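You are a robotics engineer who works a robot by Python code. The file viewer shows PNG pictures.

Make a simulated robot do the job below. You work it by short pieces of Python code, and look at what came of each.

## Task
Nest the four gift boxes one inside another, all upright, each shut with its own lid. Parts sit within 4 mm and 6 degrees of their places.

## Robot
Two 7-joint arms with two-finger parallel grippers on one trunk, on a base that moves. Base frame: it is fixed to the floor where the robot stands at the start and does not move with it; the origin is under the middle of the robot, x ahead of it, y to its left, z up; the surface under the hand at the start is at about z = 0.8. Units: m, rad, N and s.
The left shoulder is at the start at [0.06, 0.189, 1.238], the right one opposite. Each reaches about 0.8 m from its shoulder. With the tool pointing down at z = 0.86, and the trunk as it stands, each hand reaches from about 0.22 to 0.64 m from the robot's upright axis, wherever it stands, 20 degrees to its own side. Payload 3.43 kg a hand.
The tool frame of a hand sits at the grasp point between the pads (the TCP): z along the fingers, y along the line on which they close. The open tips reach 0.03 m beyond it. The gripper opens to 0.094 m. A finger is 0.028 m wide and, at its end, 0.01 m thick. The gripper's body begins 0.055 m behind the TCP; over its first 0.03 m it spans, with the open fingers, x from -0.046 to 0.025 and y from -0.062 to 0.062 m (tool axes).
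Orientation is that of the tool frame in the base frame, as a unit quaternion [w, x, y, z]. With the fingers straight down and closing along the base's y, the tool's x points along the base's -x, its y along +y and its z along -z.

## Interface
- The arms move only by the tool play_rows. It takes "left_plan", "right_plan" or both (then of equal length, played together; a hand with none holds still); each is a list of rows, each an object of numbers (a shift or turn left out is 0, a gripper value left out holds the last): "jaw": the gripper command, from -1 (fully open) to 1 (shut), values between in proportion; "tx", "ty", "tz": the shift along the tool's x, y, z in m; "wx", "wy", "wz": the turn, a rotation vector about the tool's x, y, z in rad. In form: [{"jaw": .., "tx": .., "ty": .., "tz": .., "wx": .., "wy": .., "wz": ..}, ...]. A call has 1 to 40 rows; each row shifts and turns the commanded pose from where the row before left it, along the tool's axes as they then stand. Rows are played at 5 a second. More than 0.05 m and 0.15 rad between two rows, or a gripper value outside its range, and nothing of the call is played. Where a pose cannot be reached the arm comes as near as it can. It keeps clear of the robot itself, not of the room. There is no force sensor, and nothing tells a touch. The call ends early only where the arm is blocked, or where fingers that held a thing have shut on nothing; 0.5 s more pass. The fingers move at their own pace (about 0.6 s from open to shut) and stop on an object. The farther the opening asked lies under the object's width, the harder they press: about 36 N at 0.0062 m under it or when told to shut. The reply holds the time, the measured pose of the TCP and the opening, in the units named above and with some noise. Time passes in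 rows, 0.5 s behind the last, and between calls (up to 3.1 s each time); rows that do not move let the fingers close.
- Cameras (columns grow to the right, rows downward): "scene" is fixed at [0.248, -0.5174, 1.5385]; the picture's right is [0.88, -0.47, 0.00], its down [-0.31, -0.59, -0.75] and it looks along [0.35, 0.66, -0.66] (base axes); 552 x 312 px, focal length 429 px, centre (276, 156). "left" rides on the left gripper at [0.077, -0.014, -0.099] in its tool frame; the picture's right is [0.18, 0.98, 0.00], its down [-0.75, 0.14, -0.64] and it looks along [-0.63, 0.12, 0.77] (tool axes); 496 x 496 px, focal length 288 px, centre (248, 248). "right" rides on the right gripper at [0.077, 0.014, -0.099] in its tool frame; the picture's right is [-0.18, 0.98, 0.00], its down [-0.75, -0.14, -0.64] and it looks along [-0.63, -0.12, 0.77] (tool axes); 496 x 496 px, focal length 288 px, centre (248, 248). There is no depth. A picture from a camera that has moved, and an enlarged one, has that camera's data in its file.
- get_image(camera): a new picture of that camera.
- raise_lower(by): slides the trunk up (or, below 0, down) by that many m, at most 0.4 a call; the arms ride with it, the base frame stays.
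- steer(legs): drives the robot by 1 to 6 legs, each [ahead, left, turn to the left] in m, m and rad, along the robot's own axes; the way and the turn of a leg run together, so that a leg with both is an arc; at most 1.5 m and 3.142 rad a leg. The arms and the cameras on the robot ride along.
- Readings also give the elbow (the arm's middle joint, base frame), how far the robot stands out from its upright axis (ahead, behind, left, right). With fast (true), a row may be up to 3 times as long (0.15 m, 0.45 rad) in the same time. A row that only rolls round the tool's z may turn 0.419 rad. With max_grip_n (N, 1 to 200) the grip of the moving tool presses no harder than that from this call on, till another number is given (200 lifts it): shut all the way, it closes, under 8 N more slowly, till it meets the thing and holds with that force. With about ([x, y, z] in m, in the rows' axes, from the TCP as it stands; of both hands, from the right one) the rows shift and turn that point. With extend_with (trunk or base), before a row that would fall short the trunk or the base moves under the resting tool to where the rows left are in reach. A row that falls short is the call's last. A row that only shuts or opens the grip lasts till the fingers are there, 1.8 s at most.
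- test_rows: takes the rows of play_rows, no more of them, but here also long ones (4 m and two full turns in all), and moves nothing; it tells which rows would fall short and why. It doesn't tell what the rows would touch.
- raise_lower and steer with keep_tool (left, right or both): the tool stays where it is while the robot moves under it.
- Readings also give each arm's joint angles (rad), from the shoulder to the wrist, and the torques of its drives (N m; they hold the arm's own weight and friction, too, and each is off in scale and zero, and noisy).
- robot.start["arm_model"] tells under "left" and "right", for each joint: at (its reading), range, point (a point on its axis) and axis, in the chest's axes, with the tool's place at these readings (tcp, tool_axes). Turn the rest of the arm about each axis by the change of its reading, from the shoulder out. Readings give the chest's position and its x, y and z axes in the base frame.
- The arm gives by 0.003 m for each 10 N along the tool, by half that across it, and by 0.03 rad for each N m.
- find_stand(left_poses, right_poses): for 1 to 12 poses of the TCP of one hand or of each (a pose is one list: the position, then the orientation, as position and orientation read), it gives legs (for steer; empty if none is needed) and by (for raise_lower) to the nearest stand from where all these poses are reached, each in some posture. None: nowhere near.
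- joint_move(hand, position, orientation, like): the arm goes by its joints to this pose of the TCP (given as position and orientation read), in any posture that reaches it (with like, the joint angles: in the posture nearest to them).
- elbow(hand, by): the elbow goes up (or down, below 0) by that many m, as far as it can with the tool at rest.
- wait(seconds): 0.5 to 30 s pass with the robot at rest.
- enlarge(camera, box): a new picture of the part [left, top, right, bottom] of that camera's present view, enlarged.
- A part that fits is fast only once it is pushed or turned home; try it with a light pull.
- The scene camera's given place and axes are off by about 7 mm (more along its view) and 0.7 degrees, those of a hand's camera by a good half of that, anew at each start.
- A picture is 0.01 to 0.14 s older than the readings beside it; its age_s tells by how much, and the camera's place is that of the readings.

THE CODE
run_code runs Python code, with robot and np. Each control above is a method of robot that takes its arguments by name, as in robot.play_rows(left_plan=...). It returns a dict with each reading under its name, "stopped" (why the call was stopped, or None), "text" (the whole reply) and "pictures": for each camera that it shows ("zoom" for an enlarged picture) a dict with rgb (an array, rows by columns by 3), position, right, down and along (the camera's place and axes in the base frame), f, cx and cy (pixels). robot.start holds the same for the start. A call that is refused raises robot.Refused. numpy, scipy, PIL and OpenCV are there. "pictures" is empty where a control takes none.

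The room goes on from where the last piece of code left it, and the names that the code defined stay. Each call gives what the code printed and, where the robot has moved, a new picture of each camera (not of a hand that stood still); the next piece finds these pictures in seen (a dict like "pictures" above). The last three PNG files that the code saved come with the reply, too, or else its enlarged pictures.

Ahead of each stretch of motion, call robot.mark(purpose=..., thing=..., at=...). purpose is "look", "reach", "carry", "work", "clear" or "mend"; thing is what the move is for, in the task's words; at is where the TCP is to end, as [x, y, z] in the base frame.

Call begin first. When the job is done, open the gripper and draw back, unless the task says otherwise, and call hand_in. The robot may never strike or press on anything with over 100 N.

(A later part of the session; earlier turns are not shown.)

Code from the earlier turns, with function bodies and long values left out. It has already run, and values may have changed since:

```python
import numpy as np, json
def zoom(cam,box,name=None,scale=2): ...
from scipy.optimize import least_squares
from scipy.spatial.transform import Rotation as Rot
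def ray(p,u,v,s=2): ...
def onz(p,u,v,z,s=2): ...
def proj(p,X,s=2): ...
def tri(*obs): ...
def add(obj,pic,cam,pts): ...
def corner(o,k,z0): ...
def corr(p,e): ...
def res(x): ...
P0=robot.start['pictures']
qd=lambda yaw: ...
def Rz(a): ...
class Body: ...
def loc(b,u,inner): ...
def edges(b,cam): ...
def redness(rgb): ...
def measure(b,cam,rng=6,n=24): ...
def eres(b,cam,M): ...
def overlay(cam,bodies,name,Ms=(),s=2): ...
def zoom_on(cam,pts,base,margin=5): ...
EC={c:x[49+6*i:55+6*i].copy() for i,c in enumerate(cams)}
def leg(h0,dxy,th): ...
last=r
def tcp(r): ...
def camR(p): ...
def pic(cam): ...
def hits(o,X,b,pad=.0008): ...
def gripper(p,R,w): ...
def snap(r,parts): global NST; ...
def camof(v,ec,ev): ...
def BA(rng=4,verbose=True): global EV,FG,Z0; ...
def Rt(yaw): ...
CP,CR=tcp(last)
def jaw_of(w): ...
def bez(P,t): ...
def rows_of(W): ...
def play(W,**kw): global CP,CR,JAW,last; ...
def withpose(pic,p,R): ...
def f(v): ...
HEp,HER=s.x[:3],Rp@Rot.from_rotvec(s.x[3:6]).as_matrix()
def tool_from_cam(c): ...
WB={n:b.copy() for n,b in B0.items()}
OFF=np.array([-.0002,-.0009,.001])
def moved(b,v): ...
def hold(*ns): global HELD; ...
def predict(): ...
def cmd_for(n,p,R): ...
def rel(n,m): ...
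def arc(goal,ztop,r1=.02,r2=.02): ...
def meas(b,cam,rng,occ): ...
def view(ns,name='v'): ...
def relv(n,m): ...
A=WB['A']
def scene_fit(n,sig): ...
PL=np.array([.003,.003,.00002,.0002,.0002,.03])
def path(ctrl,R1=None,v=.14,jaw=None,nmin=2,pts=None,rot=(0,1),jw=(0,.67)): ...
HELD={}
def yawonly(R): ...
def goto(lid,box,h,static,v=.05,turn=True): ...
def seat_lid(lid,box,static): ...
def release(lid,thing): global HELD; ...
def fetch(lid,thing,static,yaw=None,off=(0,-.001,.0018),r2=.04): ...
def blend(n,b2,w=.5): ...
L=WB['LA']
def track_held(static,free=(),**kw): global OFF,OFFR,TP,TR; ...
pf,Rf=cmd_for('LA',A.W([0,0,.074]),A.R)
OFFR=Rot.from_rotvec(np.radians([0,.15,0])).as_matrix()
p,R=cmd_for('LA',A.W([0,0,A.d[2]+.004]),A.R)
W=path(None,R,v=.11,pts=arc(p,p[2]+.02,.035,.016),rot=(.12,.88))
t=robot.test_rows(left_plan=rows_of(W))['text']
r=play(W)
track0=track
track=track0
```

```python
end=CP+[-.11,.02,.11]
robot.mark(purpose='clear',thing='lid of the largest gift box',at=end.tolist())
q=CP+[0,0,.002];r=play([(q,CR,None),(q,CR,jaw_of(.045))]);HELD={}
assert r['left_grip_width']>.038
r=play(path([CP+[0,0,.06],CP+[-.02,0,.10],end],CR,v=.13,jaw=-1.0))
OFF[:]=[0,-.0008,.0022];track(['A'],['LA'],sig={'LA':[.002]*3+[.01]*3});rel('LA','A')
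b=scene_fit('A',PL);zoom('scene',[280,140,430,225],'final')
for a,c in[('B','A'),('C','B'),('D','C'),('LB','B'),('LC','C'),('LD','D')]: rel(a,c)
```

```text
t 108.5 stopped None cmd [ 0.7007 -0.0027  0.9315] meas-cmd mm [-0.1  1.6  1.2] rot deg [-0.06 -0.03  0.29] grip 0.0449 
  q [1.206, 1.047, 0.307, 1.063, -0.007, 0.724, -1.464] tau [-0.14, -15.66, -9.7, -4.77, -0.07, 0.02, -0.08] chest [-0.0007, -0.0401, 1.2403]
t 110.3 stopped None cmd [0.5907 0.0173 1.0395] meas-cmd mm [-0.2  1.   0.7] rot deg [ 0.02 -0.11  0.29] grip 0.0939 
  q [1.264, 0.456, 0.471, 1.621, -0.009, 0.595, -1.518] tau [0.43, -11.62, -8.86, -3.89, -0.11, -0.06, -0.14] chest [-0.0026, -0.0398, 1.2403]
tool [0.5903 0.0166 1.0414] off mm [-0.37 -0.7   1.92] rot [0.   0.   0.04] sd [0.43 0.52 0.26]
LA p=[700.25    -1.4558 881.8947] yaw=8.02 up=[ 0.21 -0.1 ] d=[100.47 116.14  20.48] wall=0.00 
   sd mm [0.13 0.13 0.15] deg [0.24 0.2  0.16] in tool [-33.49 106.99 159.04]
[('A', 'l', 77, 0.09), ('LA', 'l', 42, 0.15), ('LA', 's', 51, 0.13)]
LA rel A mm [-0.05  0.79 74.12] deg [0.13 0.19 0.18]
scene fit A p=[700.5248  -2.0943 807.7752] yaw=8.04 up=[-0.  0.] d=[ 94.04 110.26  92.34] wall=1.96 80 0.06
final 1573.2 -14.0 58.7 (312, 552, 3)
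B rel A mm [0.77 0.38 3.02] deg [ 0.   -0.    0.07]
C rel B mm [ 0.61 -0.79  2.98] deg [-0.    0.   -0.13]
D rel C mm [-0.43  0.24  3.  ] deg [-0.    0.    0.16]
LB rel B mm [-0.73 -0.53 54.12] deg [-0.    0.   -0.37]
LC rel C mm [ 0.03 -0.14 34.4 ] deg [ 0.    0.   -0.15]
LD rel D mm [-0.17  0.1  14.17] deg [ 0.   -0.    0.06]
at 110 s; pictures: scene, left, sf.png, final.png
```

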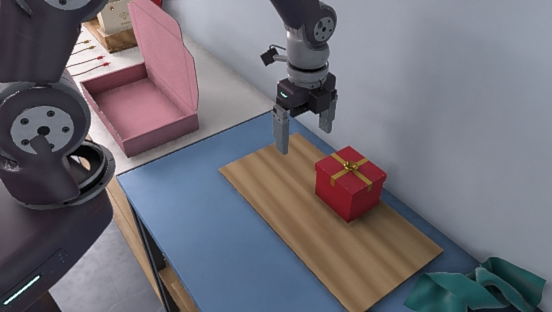

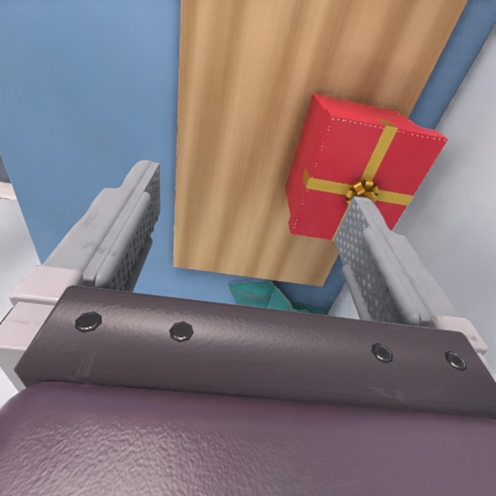

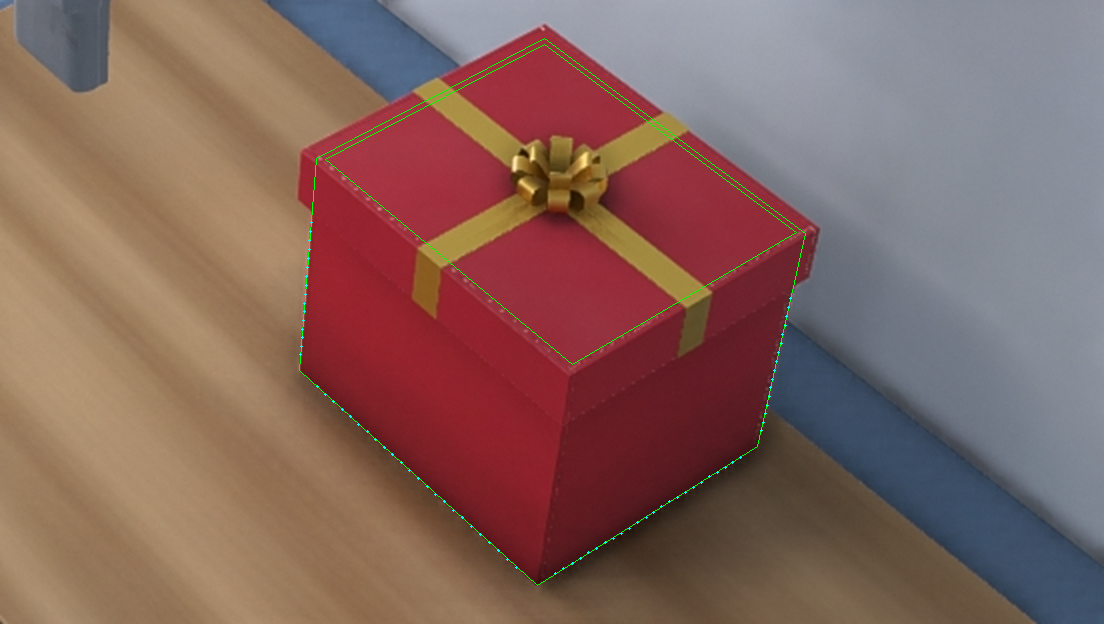

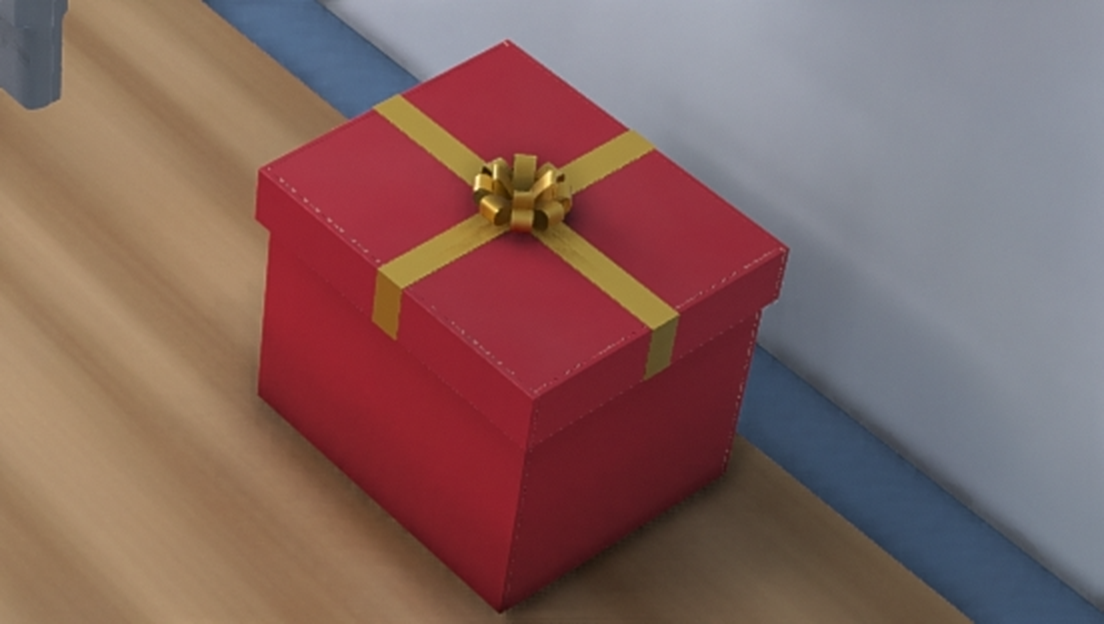

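Request:
hand_in()

```text
Handed in.
```

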